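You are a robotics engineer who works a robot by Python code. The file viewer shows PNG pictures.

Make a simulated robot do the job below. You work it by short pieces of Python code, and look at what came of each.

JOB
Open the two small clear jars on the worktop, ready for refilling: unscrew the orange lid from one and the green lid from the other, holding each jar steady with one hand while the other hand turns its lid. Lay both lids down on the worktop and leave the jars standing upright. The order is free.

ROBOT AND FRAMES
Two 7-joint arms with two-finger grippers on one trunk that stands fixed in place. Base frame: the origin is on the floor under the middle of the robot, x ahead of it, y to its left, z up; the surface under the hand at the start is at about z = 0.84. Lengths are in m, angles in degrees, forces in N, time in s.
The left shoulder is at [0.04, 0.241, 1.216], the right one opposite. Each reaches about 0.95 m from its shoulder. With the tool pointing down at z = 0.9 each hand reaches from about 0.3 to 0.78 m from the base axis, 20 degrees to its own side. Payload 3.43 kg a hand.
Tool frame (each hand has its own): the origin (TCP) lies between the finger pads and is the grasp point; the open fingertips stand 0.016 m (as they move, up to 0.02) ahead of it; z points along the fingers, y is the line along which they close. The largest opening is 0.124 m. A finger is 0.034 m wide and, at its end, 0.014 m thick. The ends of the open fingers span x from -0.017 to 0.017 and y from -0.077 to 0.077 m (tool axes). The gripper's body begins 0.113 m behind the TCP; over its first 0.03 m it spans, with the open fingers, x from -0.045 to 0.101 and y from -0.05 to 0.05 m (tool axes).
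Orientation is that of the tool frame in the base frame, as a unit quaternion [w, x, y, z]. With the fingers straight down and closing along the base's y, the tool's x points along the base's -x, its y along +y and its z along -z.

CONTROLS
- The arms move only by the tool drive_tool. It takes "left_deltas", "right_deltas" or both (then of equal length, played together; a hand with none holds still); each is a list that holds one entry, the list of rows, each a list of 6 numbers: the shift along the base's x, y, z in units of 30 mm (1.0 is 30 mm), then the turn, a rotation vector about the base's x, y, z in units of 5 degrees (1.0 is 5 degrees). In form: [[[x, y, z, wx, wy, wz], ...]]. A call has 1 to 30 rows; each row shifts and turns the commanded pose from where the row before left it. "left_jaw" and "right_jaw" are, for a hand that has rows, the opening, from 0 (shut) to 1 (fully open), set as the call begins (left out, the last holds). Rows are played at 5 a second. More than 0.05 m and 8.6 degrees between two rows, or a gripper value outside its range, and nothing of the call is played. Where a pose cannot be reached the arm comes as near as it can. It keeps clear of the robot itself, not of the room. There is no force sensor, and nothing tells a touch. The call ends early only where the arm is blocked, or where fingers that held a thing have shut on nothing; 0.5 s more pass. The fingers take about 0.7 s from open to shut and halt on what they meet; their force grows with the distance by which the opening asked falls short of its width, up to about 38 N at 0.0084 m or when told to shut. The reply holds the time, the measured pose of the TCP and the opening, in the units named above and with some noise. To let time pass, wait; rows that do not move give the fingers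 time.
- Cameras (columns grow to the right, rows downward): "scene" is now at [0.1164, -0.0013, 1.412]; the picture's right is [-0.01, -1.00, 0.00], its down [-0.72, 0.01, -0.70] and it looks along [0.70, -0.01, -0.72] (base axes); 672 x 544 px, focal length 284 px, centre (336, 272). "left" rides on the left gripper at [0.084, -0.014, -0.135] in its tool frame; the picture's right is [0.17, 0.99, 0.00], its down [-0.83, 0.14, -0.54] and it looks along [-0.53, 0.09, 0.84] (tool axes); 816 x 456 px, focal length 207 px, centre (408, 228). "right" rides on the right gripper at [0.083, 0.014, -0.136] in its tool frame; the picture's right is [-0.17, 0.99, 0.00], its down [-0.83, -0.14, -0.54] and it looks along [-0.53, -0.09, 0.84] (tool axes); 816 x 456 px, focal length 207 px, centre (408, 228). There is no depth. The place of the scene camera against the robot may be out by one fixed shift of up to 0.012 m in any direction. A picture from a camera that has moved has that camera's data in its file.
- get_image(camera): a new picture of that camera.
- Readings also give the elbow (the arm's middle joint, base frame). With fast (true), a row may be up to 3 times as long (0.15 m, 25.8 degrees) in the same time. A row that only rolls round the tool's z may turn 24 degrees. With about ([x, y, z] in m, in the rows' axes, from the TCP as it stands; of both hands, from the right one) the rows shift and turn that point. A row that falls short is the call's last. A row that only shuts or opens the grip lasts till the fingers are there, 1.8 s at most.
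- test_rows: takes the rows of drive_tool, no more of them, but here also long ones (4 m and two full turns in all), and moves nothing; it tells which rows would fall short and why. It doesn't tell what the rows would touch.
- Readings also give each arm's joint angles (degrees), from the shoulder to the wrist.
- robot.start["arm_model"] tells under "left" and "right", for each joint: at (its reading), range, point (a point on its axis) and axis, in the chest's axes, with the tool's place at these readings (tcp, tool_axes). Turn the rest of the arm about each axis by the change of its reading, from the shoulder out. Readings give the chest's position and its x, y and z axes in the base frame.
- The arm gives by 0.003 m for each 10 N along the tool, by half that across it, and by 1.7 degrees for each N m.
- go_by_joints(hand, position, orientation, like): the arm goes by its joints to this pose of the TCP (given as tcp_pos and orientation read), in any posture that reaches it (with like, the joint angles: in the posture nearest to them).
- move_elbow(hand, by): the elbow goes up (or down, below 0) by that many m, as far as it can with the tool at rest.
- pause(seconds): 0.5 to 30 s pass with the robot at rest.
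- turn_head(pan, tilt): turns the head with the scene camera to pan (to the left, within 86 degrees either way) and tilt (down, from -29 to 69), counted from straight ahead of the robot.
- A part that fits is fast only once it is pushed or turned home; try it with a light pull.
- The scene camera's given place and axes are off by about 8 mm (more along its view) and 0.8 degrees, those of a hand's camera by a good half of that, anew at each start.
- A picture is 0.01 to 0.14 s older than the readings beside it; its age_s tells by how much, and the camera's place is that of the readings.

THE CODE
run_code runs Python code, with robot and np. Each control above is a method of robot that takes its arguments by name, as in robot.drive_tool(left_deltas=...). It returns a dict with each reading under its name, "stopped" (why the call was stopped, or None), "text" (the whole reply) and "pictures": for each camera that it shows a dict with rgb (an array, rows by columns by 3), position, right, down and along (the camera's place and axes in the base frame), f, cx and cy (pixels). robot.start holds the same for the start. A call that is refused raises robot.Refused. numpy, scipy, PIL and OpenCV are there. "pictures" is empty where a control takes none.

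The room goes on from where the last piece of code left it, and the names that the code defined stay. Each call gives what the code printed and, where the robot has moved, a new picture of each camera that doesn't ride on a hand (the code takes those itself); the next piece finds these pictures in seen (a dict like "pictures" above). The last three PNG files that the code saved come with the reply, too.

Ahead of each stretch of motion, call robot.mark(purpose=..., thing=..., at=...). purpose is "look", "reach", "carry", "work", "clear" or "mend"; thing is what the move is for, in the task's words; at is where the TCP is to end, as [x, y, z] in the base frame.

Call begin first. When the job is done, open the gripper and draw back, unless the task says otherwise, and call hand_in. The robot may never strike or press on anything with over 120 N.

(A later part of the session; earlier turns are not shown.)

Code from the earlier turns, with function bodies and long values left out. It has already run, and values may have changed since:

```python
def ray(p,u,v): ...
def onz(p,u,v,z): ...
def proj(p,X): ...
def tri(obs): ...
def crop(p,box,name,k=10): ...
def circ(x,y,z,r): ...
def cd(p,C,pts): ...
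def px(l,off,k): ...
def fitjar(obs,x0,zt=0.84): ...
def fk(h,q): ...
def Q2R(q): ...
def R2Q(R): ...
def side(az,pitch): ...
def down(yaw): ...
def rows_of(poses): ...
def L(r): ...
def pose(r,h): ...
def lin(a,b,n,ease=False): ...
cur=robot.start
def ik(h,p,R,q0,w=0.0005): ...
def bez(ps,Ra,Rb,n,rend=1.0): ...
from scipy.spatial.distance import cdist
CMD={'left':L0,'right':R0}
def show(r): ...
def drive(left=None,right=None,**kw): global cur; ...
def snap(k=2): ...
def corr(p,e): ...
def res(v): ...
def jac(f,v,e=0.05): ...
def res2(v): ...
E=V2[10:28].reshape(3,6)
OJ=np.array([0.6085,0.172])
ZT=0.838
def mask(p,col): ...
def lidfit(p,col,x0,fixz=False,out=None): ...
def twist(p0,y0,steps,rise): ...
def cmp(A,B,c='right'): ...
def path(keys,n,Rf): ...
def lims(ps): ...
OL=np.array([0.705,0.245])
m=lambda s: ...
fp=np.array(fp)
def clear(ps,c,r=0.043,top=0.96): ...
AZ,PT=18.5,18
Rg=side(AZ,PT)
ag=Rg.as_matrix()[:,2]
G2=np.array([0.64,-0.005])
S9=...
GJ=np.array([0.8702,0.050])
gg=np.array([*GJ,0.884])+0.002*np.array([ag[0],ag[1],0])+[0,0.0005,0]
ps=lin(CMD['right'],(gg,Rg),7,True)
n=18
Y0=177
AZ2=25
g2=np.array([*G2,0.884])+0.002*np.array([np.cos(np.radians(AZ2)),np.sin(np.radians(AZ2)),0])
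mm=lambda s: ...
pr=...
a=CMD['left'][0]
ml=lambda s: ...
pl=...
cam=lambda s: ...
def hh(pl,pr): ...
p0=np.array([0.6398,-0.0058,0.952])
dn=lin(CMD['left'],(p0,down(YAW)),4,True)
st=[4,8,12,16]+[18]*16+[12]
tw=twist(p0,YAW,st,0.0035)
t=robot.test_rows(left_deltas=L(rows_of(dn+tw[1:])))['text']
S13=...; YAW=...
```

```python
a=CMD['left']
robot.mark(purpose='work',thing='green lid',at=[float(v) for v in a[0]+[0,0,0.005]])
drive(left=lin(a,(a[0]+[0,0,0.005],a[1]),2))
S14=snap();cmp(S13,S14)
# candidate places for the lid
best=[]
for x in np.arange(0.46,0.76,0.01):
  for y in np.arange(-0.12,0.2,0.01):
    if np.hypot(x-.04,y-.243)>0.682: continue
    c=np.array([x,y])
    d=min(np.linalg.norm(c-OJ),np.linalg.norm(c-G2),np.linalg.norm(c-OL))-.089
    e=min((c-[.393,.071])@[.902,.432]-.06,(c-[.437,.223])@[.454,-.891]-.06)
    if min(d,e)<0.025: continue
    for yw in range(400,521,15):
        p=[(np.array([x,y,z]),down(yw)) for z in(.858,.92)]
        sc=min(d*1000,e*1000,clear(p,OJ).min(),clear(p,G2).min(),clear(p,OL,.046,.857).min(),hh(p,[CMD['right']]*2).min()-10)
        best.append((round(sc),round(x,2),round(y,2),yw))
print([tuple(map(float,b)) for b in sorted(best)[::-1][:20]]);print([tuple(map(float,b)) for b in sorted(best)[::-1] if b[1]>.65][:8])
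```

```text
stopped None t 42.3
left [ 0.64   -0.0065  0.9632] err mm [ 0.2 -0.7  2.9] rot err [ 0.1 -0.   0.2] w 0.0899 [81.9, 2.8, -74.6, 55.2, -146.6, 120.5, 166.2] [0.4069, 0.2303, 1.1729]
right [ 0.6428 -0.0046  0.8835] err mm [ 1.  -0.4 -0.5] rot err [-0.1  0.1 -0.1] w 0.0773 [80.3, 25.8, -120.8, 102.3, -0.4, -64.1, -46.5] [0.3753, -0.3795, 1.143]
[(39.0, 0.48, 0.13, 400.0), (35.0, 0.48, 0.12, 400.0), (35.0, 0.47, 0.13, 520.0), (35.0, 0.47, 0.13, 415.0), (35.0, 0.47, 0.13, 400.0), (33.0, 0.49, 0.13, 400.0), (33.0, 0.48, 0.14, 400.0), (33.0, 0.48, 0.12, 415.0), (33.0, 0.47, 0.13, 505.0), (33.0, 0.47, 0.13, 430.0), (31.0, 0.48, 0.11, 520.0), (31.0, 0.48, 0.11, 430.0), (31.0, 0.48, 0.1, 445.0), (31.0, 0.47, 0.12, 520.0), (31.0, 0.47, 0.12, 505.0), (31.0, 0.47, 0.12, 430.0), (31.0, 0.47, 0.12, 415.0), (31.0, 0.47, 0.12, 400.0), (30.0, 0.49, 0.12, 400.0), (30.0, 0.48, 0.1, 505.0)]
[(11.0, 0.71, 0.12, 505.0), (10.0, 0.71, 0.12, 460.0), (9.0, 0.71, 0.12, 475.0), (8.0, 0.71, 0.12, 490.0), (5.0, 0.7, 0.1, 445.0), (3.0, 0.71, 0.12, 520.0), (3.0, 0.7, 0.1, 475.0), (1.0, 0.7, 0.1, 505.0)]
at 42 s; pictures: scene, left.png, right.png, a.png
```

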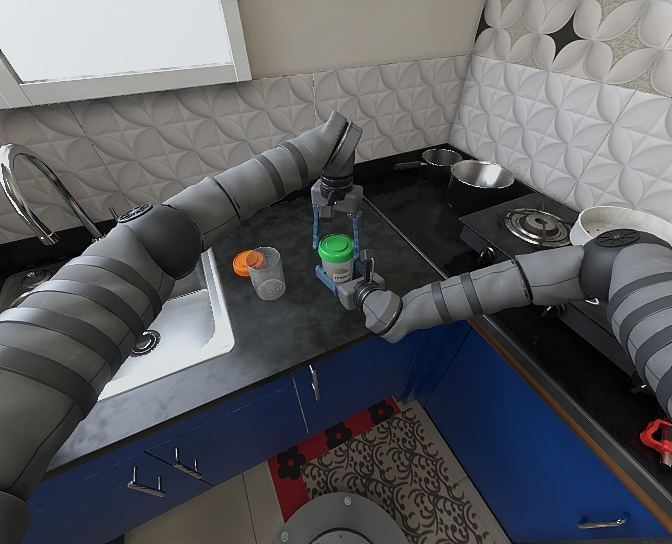

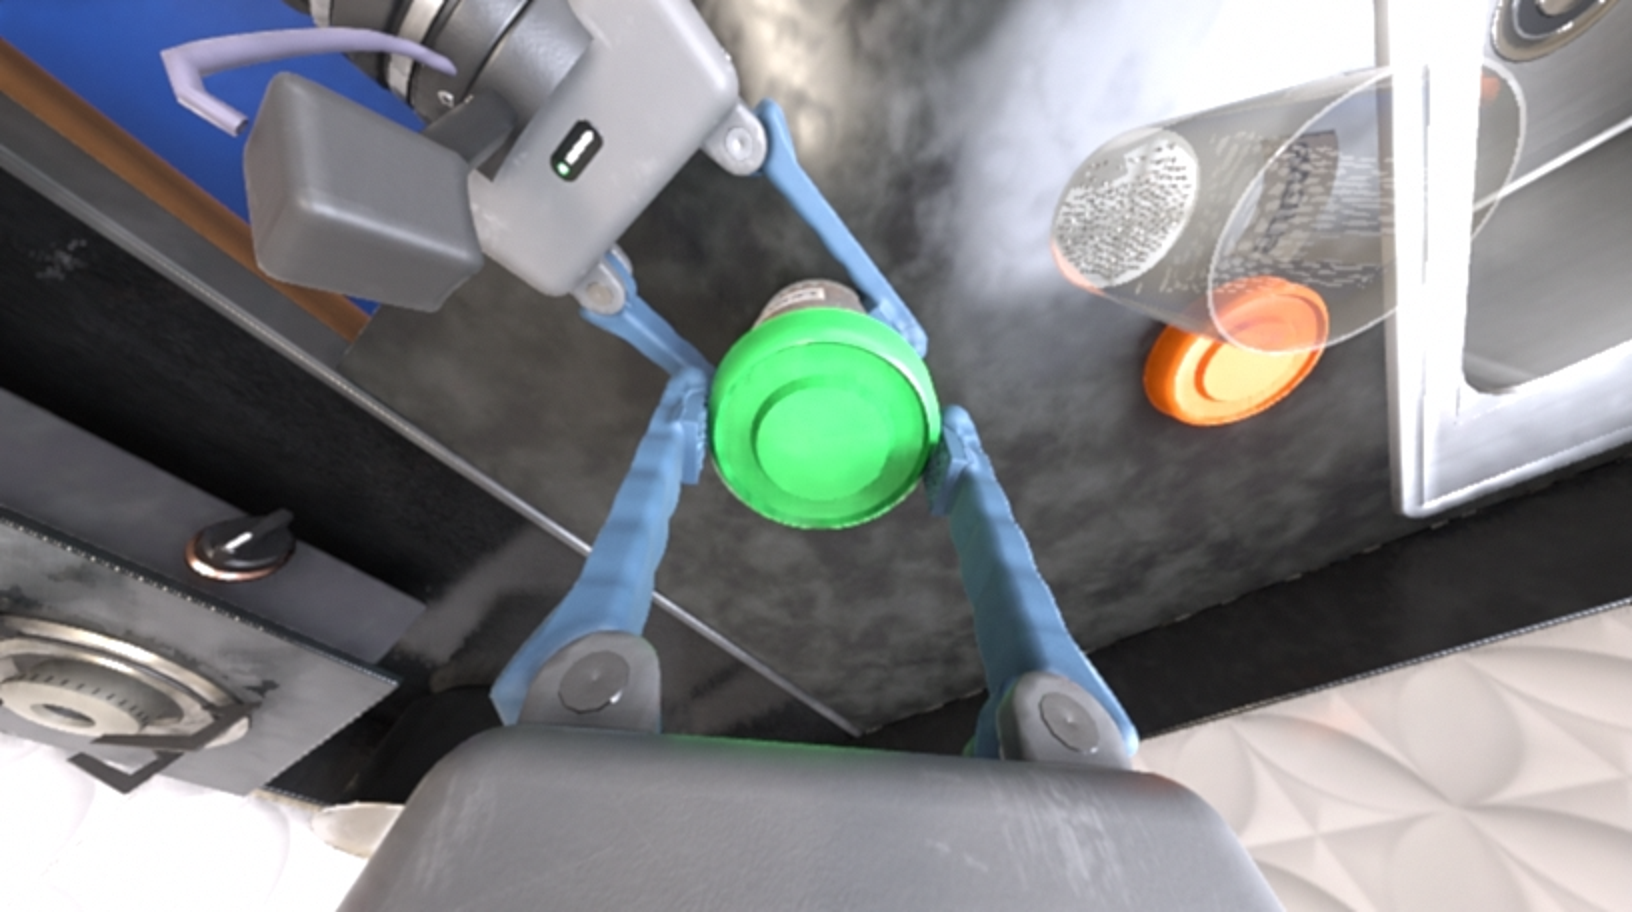

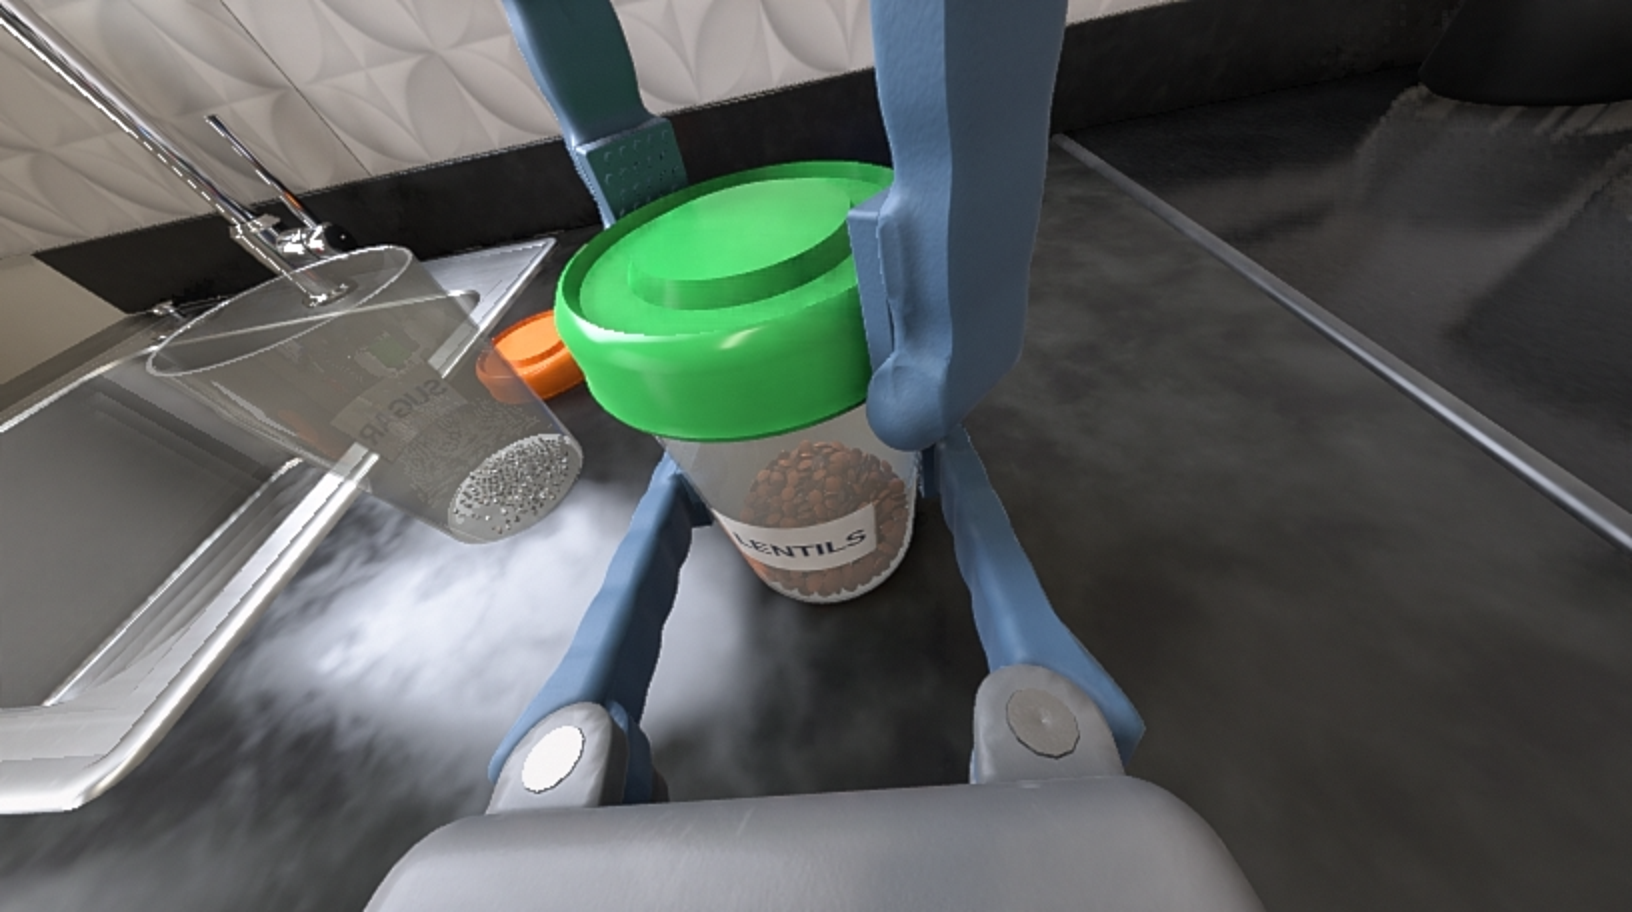

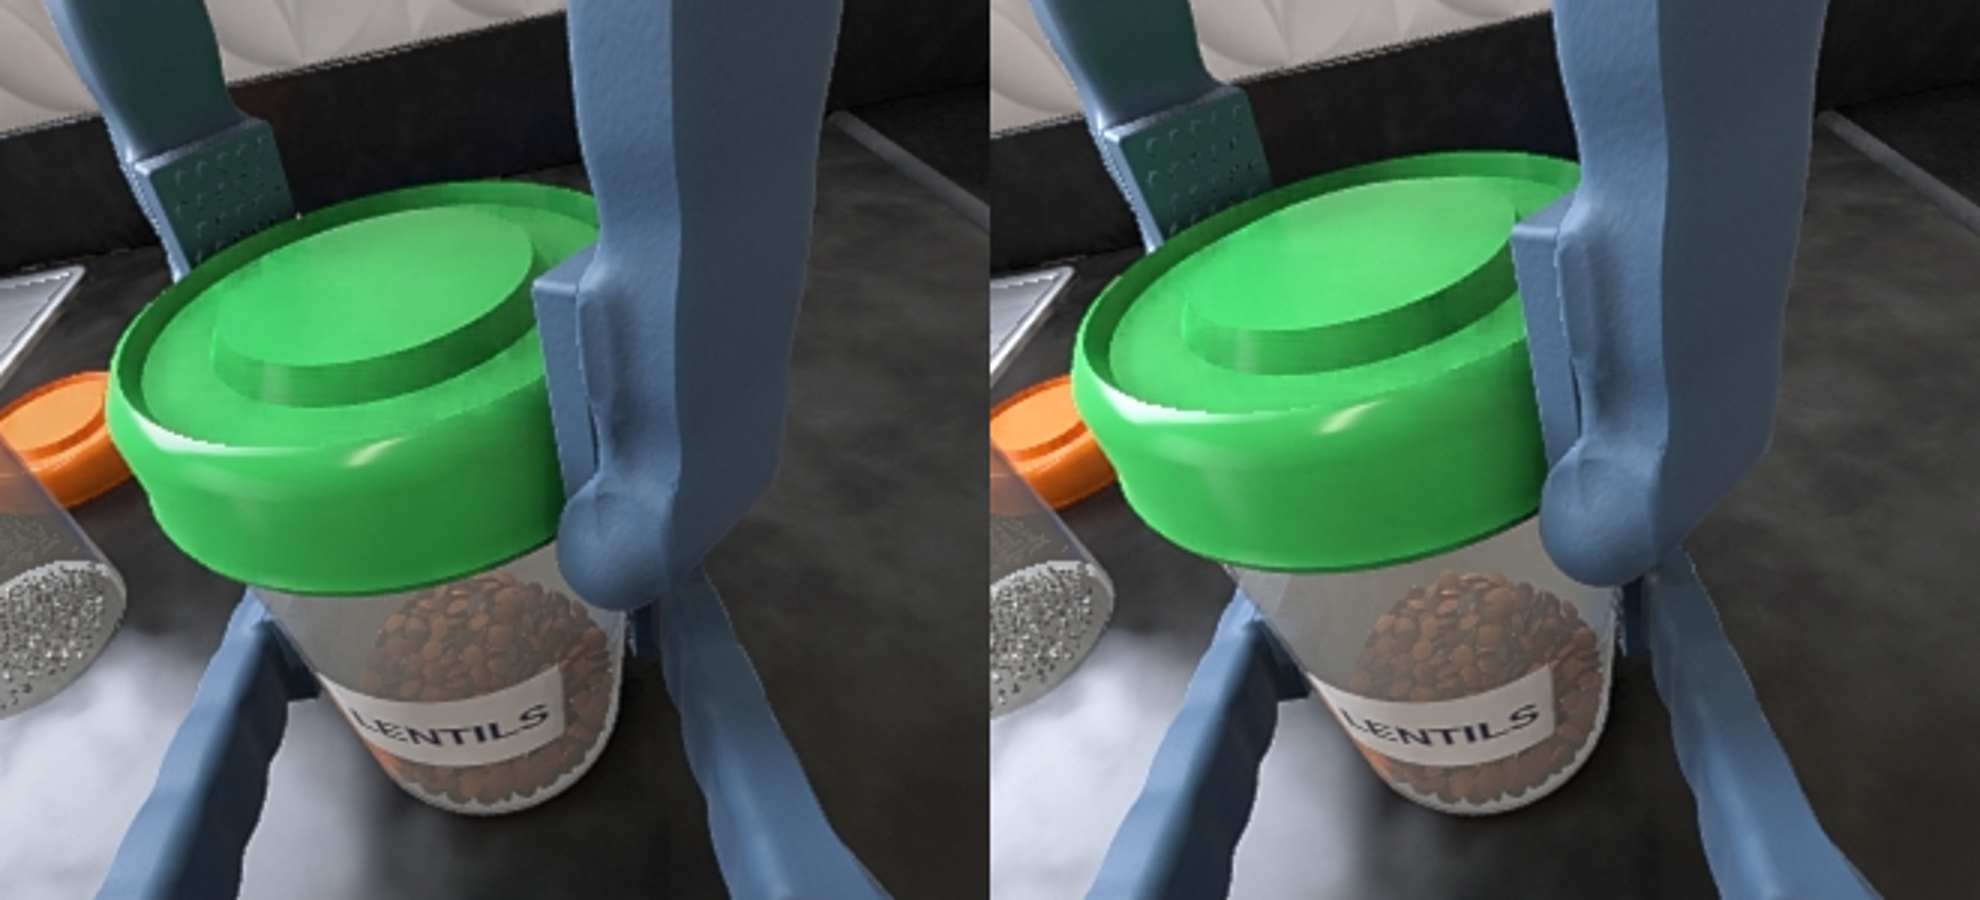

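```python
pc=corr(S9['left'],E[1])
e1,e2=onz(pc,1274/2,5/2,ZT)[:2],onz(pc,1070/2,555/2,ZT)[:2]
GL=np.array([0.478,0.112]);d=(e2-e1)/np.linalg.norm(e2-e1);print('edge',e1,e2,'dist',abs(d[0]*(GL-e1)[1]-d[1]*(GL-e1)[0]))
a=CMD['left'][0];n=18
pl=path([[0,*a,YAW],[3,*a[:2],0.988,YAW-1],[6,0.605,0.045,1.004,YAW-6],[10,0.505,0.104,0.985,YAW-13],[12,0.480,0.112,0.94,YAW-15],[15,*GL,0.874,YAW-15],[18,*GL,0.8562,YAW-15]],n,down)
print(lims(pl),clear(pl,OJ),clear(pl,G2),hh(pl,[CMD['right']]*(n+1)),sep='\n')
lc=[round(1000*np.hypot(max(0,np.linalg.norm(p[:2]-OJ)-.089),max(0,p[2]-.016-.956))) for p,_ in pl];print(lc)
t=robot.test_rows(left_deltas=L(rows_of(pl)))['text'];print(t)
if t.startswith('every') and min(lc)>18 and clear(pl,OJ).min()>14:
    robot.mark(purpose='carry',thing='green lid',at=[*map(float,GL),0.858])
    drive(left=pl);YAW-=15
    S15=snap();print(lidfit(corr(S15['left'],E[1]),'g',[*GL,0.86]))
```

```text
edge [ 0.47084679 -0.07458155] [0.27689512 0.34363353] dist 0.08498779656405725
(np.float64(0.0335), np.float64(1.93))
[67 67 68 69 61 43 30 27 23 17 10 18 25 27 27 27 27 27 27]
[ 18  20  22  25  24  26  30  41  68  99 123 140 144 130 120 115 113 112
 112]
[20 26 24 23 21 15 27 23 20 31 50 64 69 70 62 56 55 54 55]
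[92, 92, 92, 93, 84, 66, 50, 39, 32, 31, 37, 46, 53, 54, 54, 55, 55, 55, 55]
every row is in reach
at 42 s; pictures: scene
```

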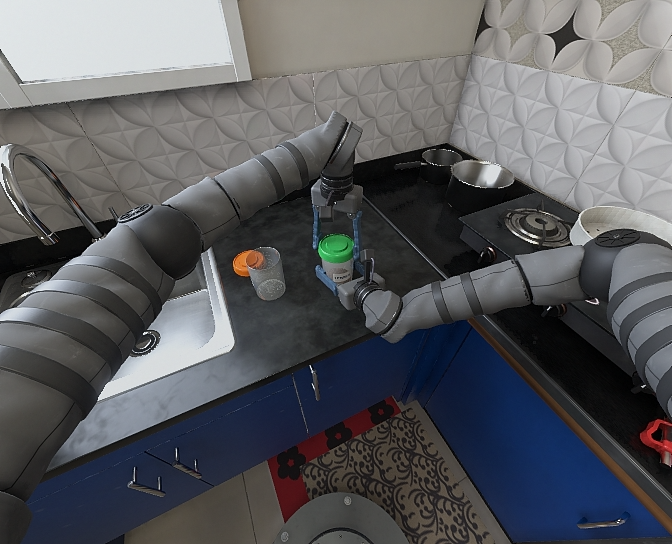

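```python
GL=np.array([0.484,0.112]);n=19
pl=path([[0,*a,YAW],[3,a[0],a[1]+0.001,0.99,YAW-1],[6,0.618,0.056,1.012,YAW-5],[9,0.54,0.104,1.008,YAW-9],[11,0.494,0.112,0.985,YAW-10],[13,*GL,0.935,YAW-10],[16,*GL,0.873,YAW-10],[19,*GL,0.8562,YAW-10]],n,down)
print(lims(pl),clear(pl,OJ),clear(pl,G2),hh(pl,[CMD['right']]*(n+1)),sep='\n')
lc=[round(1000*np.hypot(max(0,np.linalg.norm(p[:2]-OJ)-.089),max(0,p[2]-.016-.956))) for p,_ in pl];print(lc)
t=robot.test_rows(left_deltas=L(rows_of(pl)))['text'];print(t)
if t.startswith('every') and min(lc)>18 and clear(pl,OJ).min()>14:
    robot.mark(purpose='carry',thing='green lid',at=[*map(float,GL),0.858])
    drive(left=pl);YAW-=10
    S15=snap();print(lidfit(corr(S15['left'],E[1]),'g',[*GL,0.86]))
```

```text
(np.float64(0.0346), np.float64(1.51))
[67 67 67 69 60 45 37 36 34 32 24 18 23 25 25 25 25 25 25 25]
[ 18  20  22  26  26  32  36  40  63  91 115 132 138 139 125 115 110 109
 108 108]
[20 26 24 23 23 24 36 37 36 40 48 59 63 63 62 58 53 51 50 50]
[92, 91, 92, 92, 83, 63, 48, 40, 38, 37, 37, 42, 47, 49, 49, 49, 49, 49, 49, 49]
every row is in reach
stopped None t 46.3
left [0.4846 0.1121 0.8589] err mm [0.6 0.1 2.7] rot err [-0.  -0.   0.4] w 0.0899 [61.5, 31.5, -71.6, 105.0, -154.7, 121.8, 173.1] [0.3339, 0.409, 1.0692]
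right [ 0.6428 -0.0048  0.8835] err mm [ 1.  -0.6 -0.5] rot err [0.1 0.1 0.1] w 0.0773 [80.2, 25.9, -120.7, 102.3, -0.6, -64.0, -46.3] [0.3754, -0.3756, 1.1422]
(array([0.4835, 0.1143, 0.8624]), 0.64)
at 46 s; pictures: scene, left.png, right.png
```

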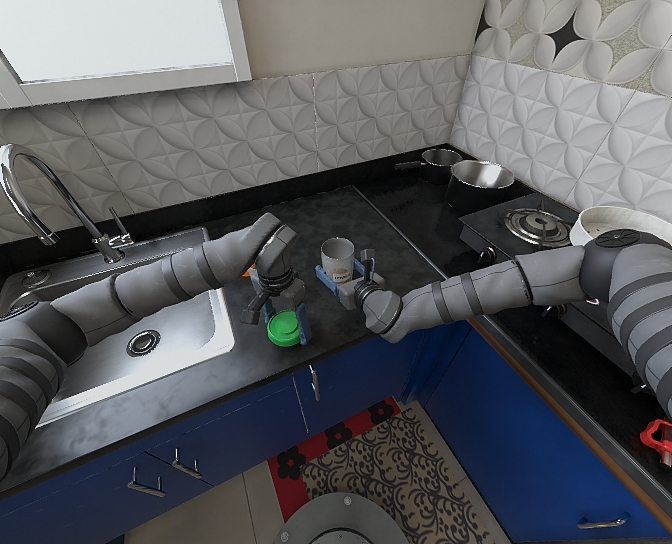

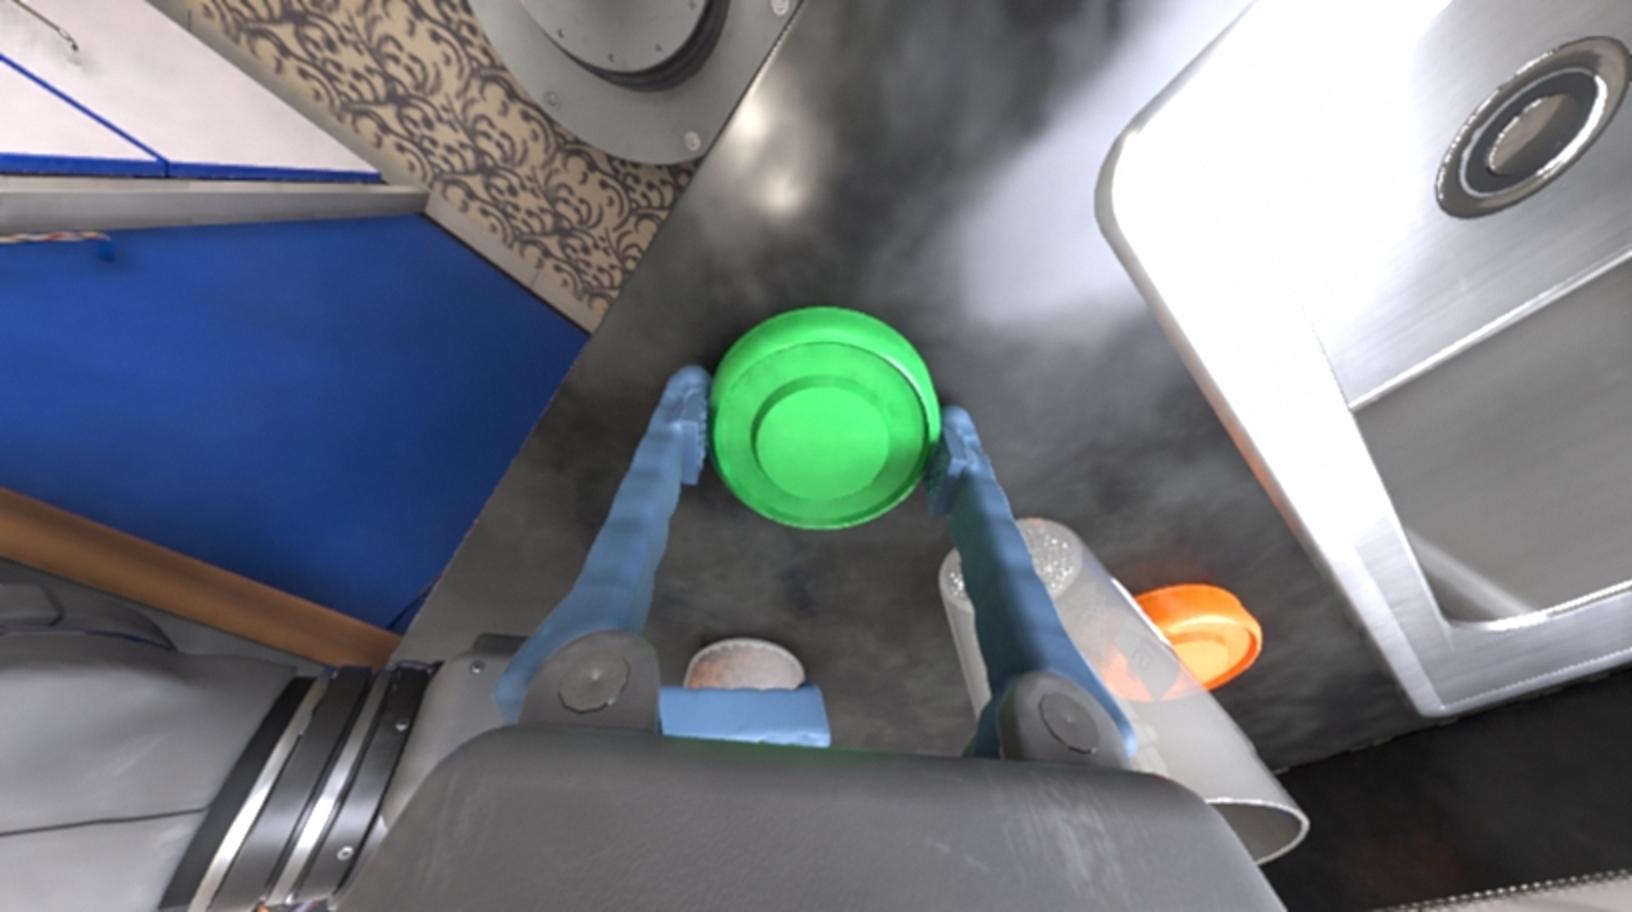

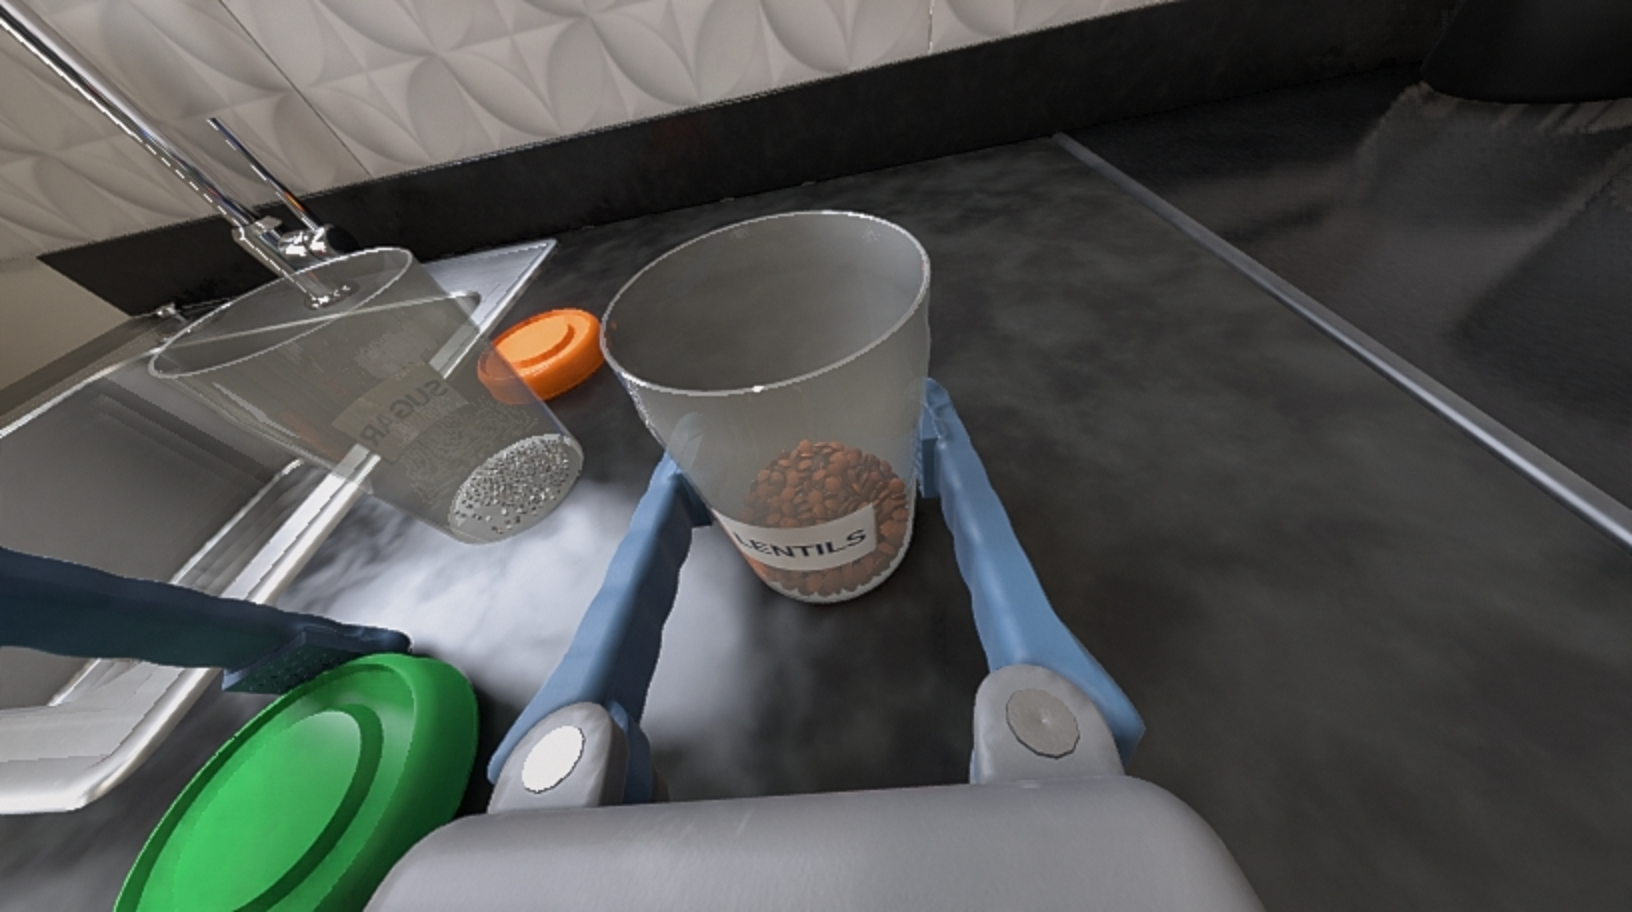

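```python
a=CMD['left'][0];b=CMD['right'][0];u=np.array([np.cos(np.radians(AZ2)),np.sin(np.radians(AZ2)),0]);n=10
le=[0.44,0.18,1.06];re=b-u*0.125+[0,-0.025,0.085]
pl=path([[0,*a,YAW],[2,*GL,0.888,YAW-2],[6,0.465,0.13,1.0,YAW-9],[10,*le,YAW-15]],n,down)
pr=path([[0,*b,AZ2,PT],[2,*(b-u*0.025+[0,0,.005]),AZ2,PT],[5,*(b-u*0.08+[0,0,.028]),AZ2,PT],[10,*re,AZ2,PT]],n,side)
print(lims(pl),lims(pr),clear(pl,OJ),clear(pl,GL,.046,.857),clear(pr,G2),hh(pl,pr),sep='\n')
t=robot.test_rows(left_deltas=L(rows_of(pl)),right_deltas=L(rows_of(pr)))['text'];print(t)
if t.startswith('every') and clear(pr,G2).min()>12 and hh(pl,pr).min()>20:
    robot.mark(purpose='clear',thing='green lid and its jar',at=le)
    drive(left=[CMD['left']]*2,right=[CMD['right']]*2,left_jaw=1.0,right_jaw=1.0)
    if min(cur['left_width'],cur['right_width'])>0.12: drive(pl,pr)
    S16=snap()
    sc=robot.get_image(camera='scene')['pictures']['scene'];crop(sc,(190,190,420,380),'a.png',5)
    print(lidfit(corr(S16['left'],E[1]),'g',[*GL,0.857]))
```

```text
(np.float64(0.0323), np.float64(1.92))
(np.float64(0.0218), np.float64(0.0))
[ 25  25  24  24  27  32  44  60  76  93 108]
[ 16  19  24  44  73 104 128 147 164 178 190]
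[15 17 19 23 31 42 50 58 66 73 80]
[ 50  52  60  67  72  82  96 112 131 152 175]
every row is in reach
stopped None t 47.4
left [0.4844 0.1117 0.8579] err mm [ 0.4 -0.3  1.7] rot err [-0.  -0.   0.4] w 0.1234 [61.4, 31.5, -71.6, 105.0, -154.7, 121.7, 173.2] [0.3308, 0.4083, 1.0667]
right [ 0.6429 -0.0047  0.8835] err mm [ 1.1 -0.5 -0.5] rot err [0.1 0.1 0.1] w 0.1239 [80.2, 25.9, -120.7, 102.3, -0.6, -64.0, -46.3] [0.3754, -0.3756, 1.1422]
stopped None t 49.9
left [0.4401 0.1803 1.0619] err mm [0.1 0.3 1.9] rot err [-0.2 -0.1  0.2] w 0.1234 [84.4, 44.3, -67.6, 118.3, -137.3, 138.0, 153.7] [0.3222, 0.4756, 1.2015]
right [ 0.5275 -0.0833  0.9695] err mm [-1.  -1.3  0.5] rot err [0.1 0.3 0.1] w 0.1239 [87.4, 45.5, -122.8, 134.2, 4.7, -76.5, -51.2] [0.3138, -0.4854, 1.1855]
(array([0.4806, 0.1151, 0.8601]), 0.2)
at 50 s; pictures: scene, left.png, right.png, a.png
```

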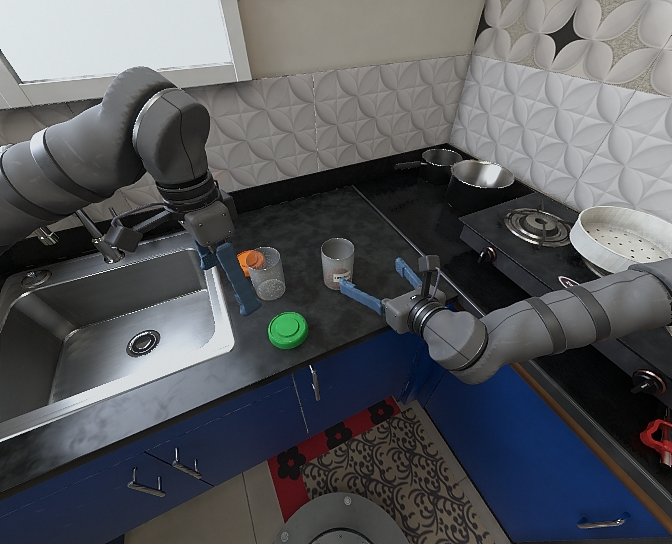

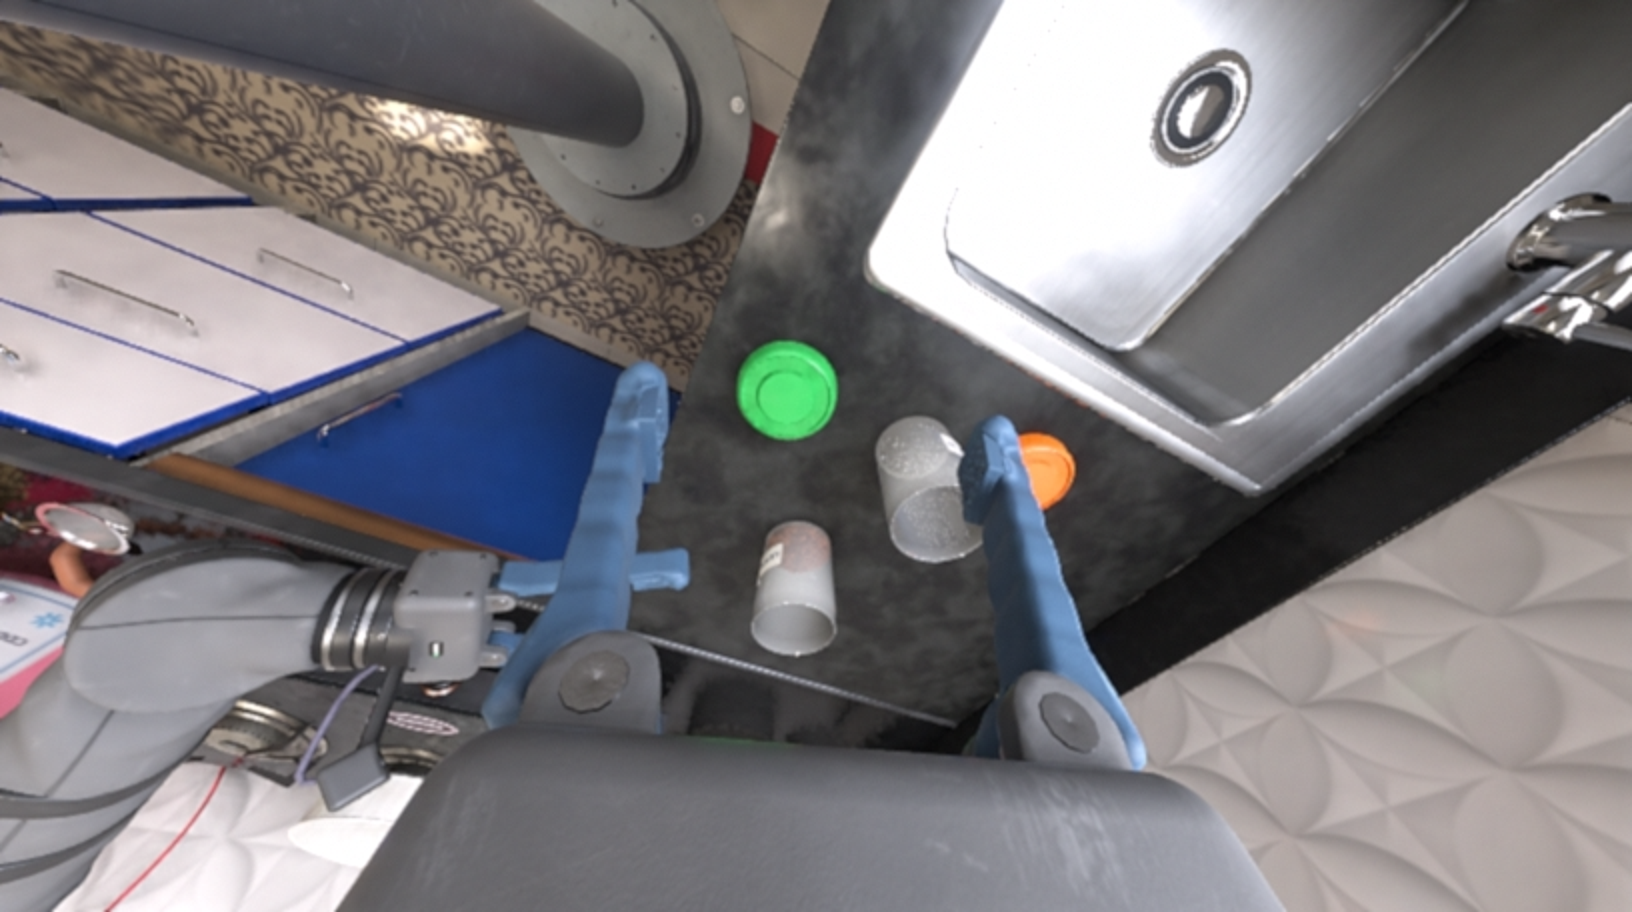

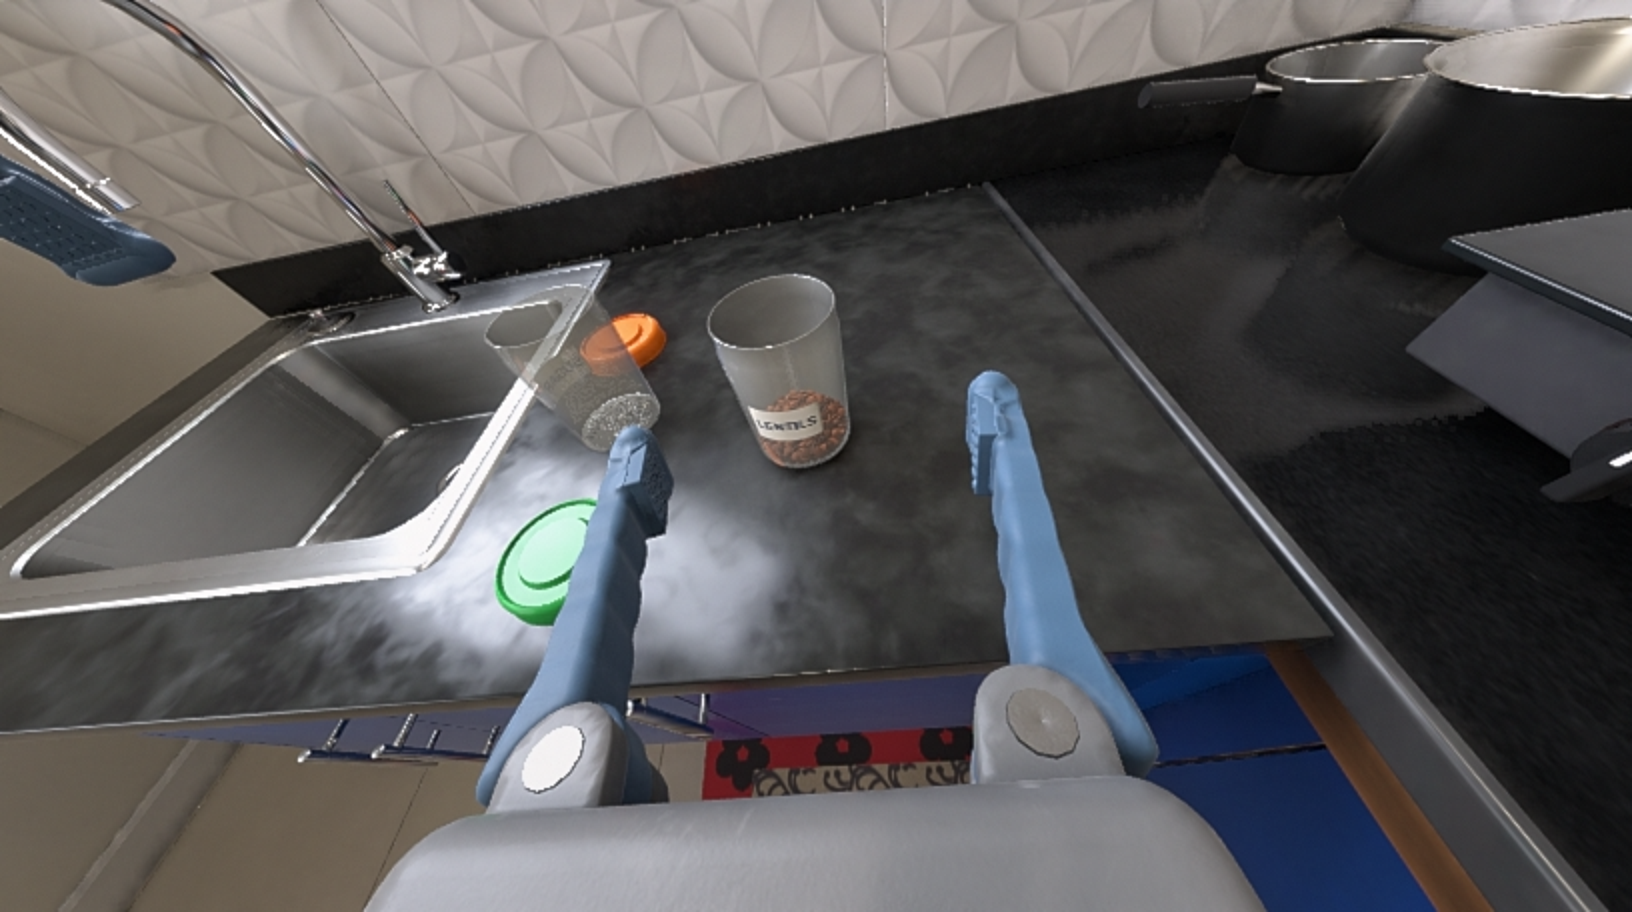

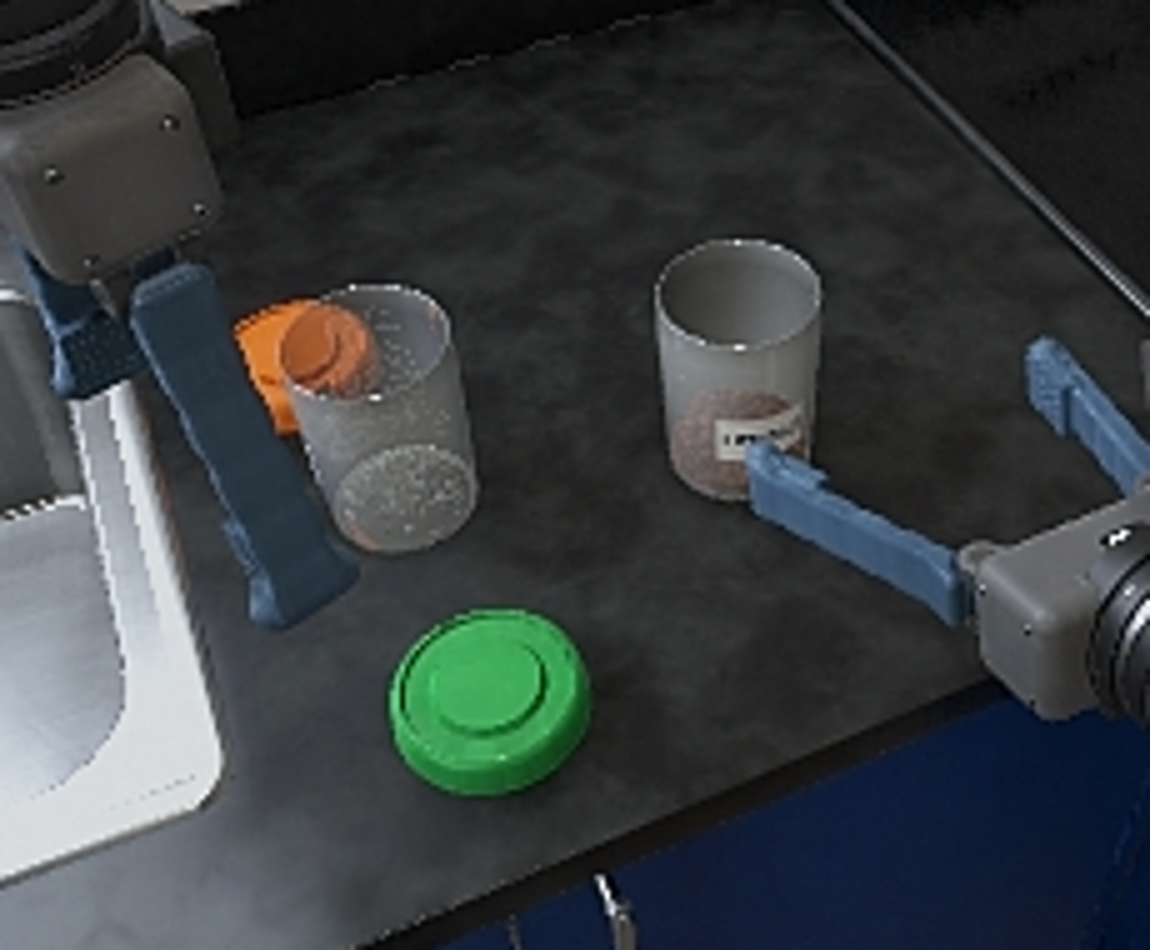

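Request:
hand_in()

```text
Handed in.
```

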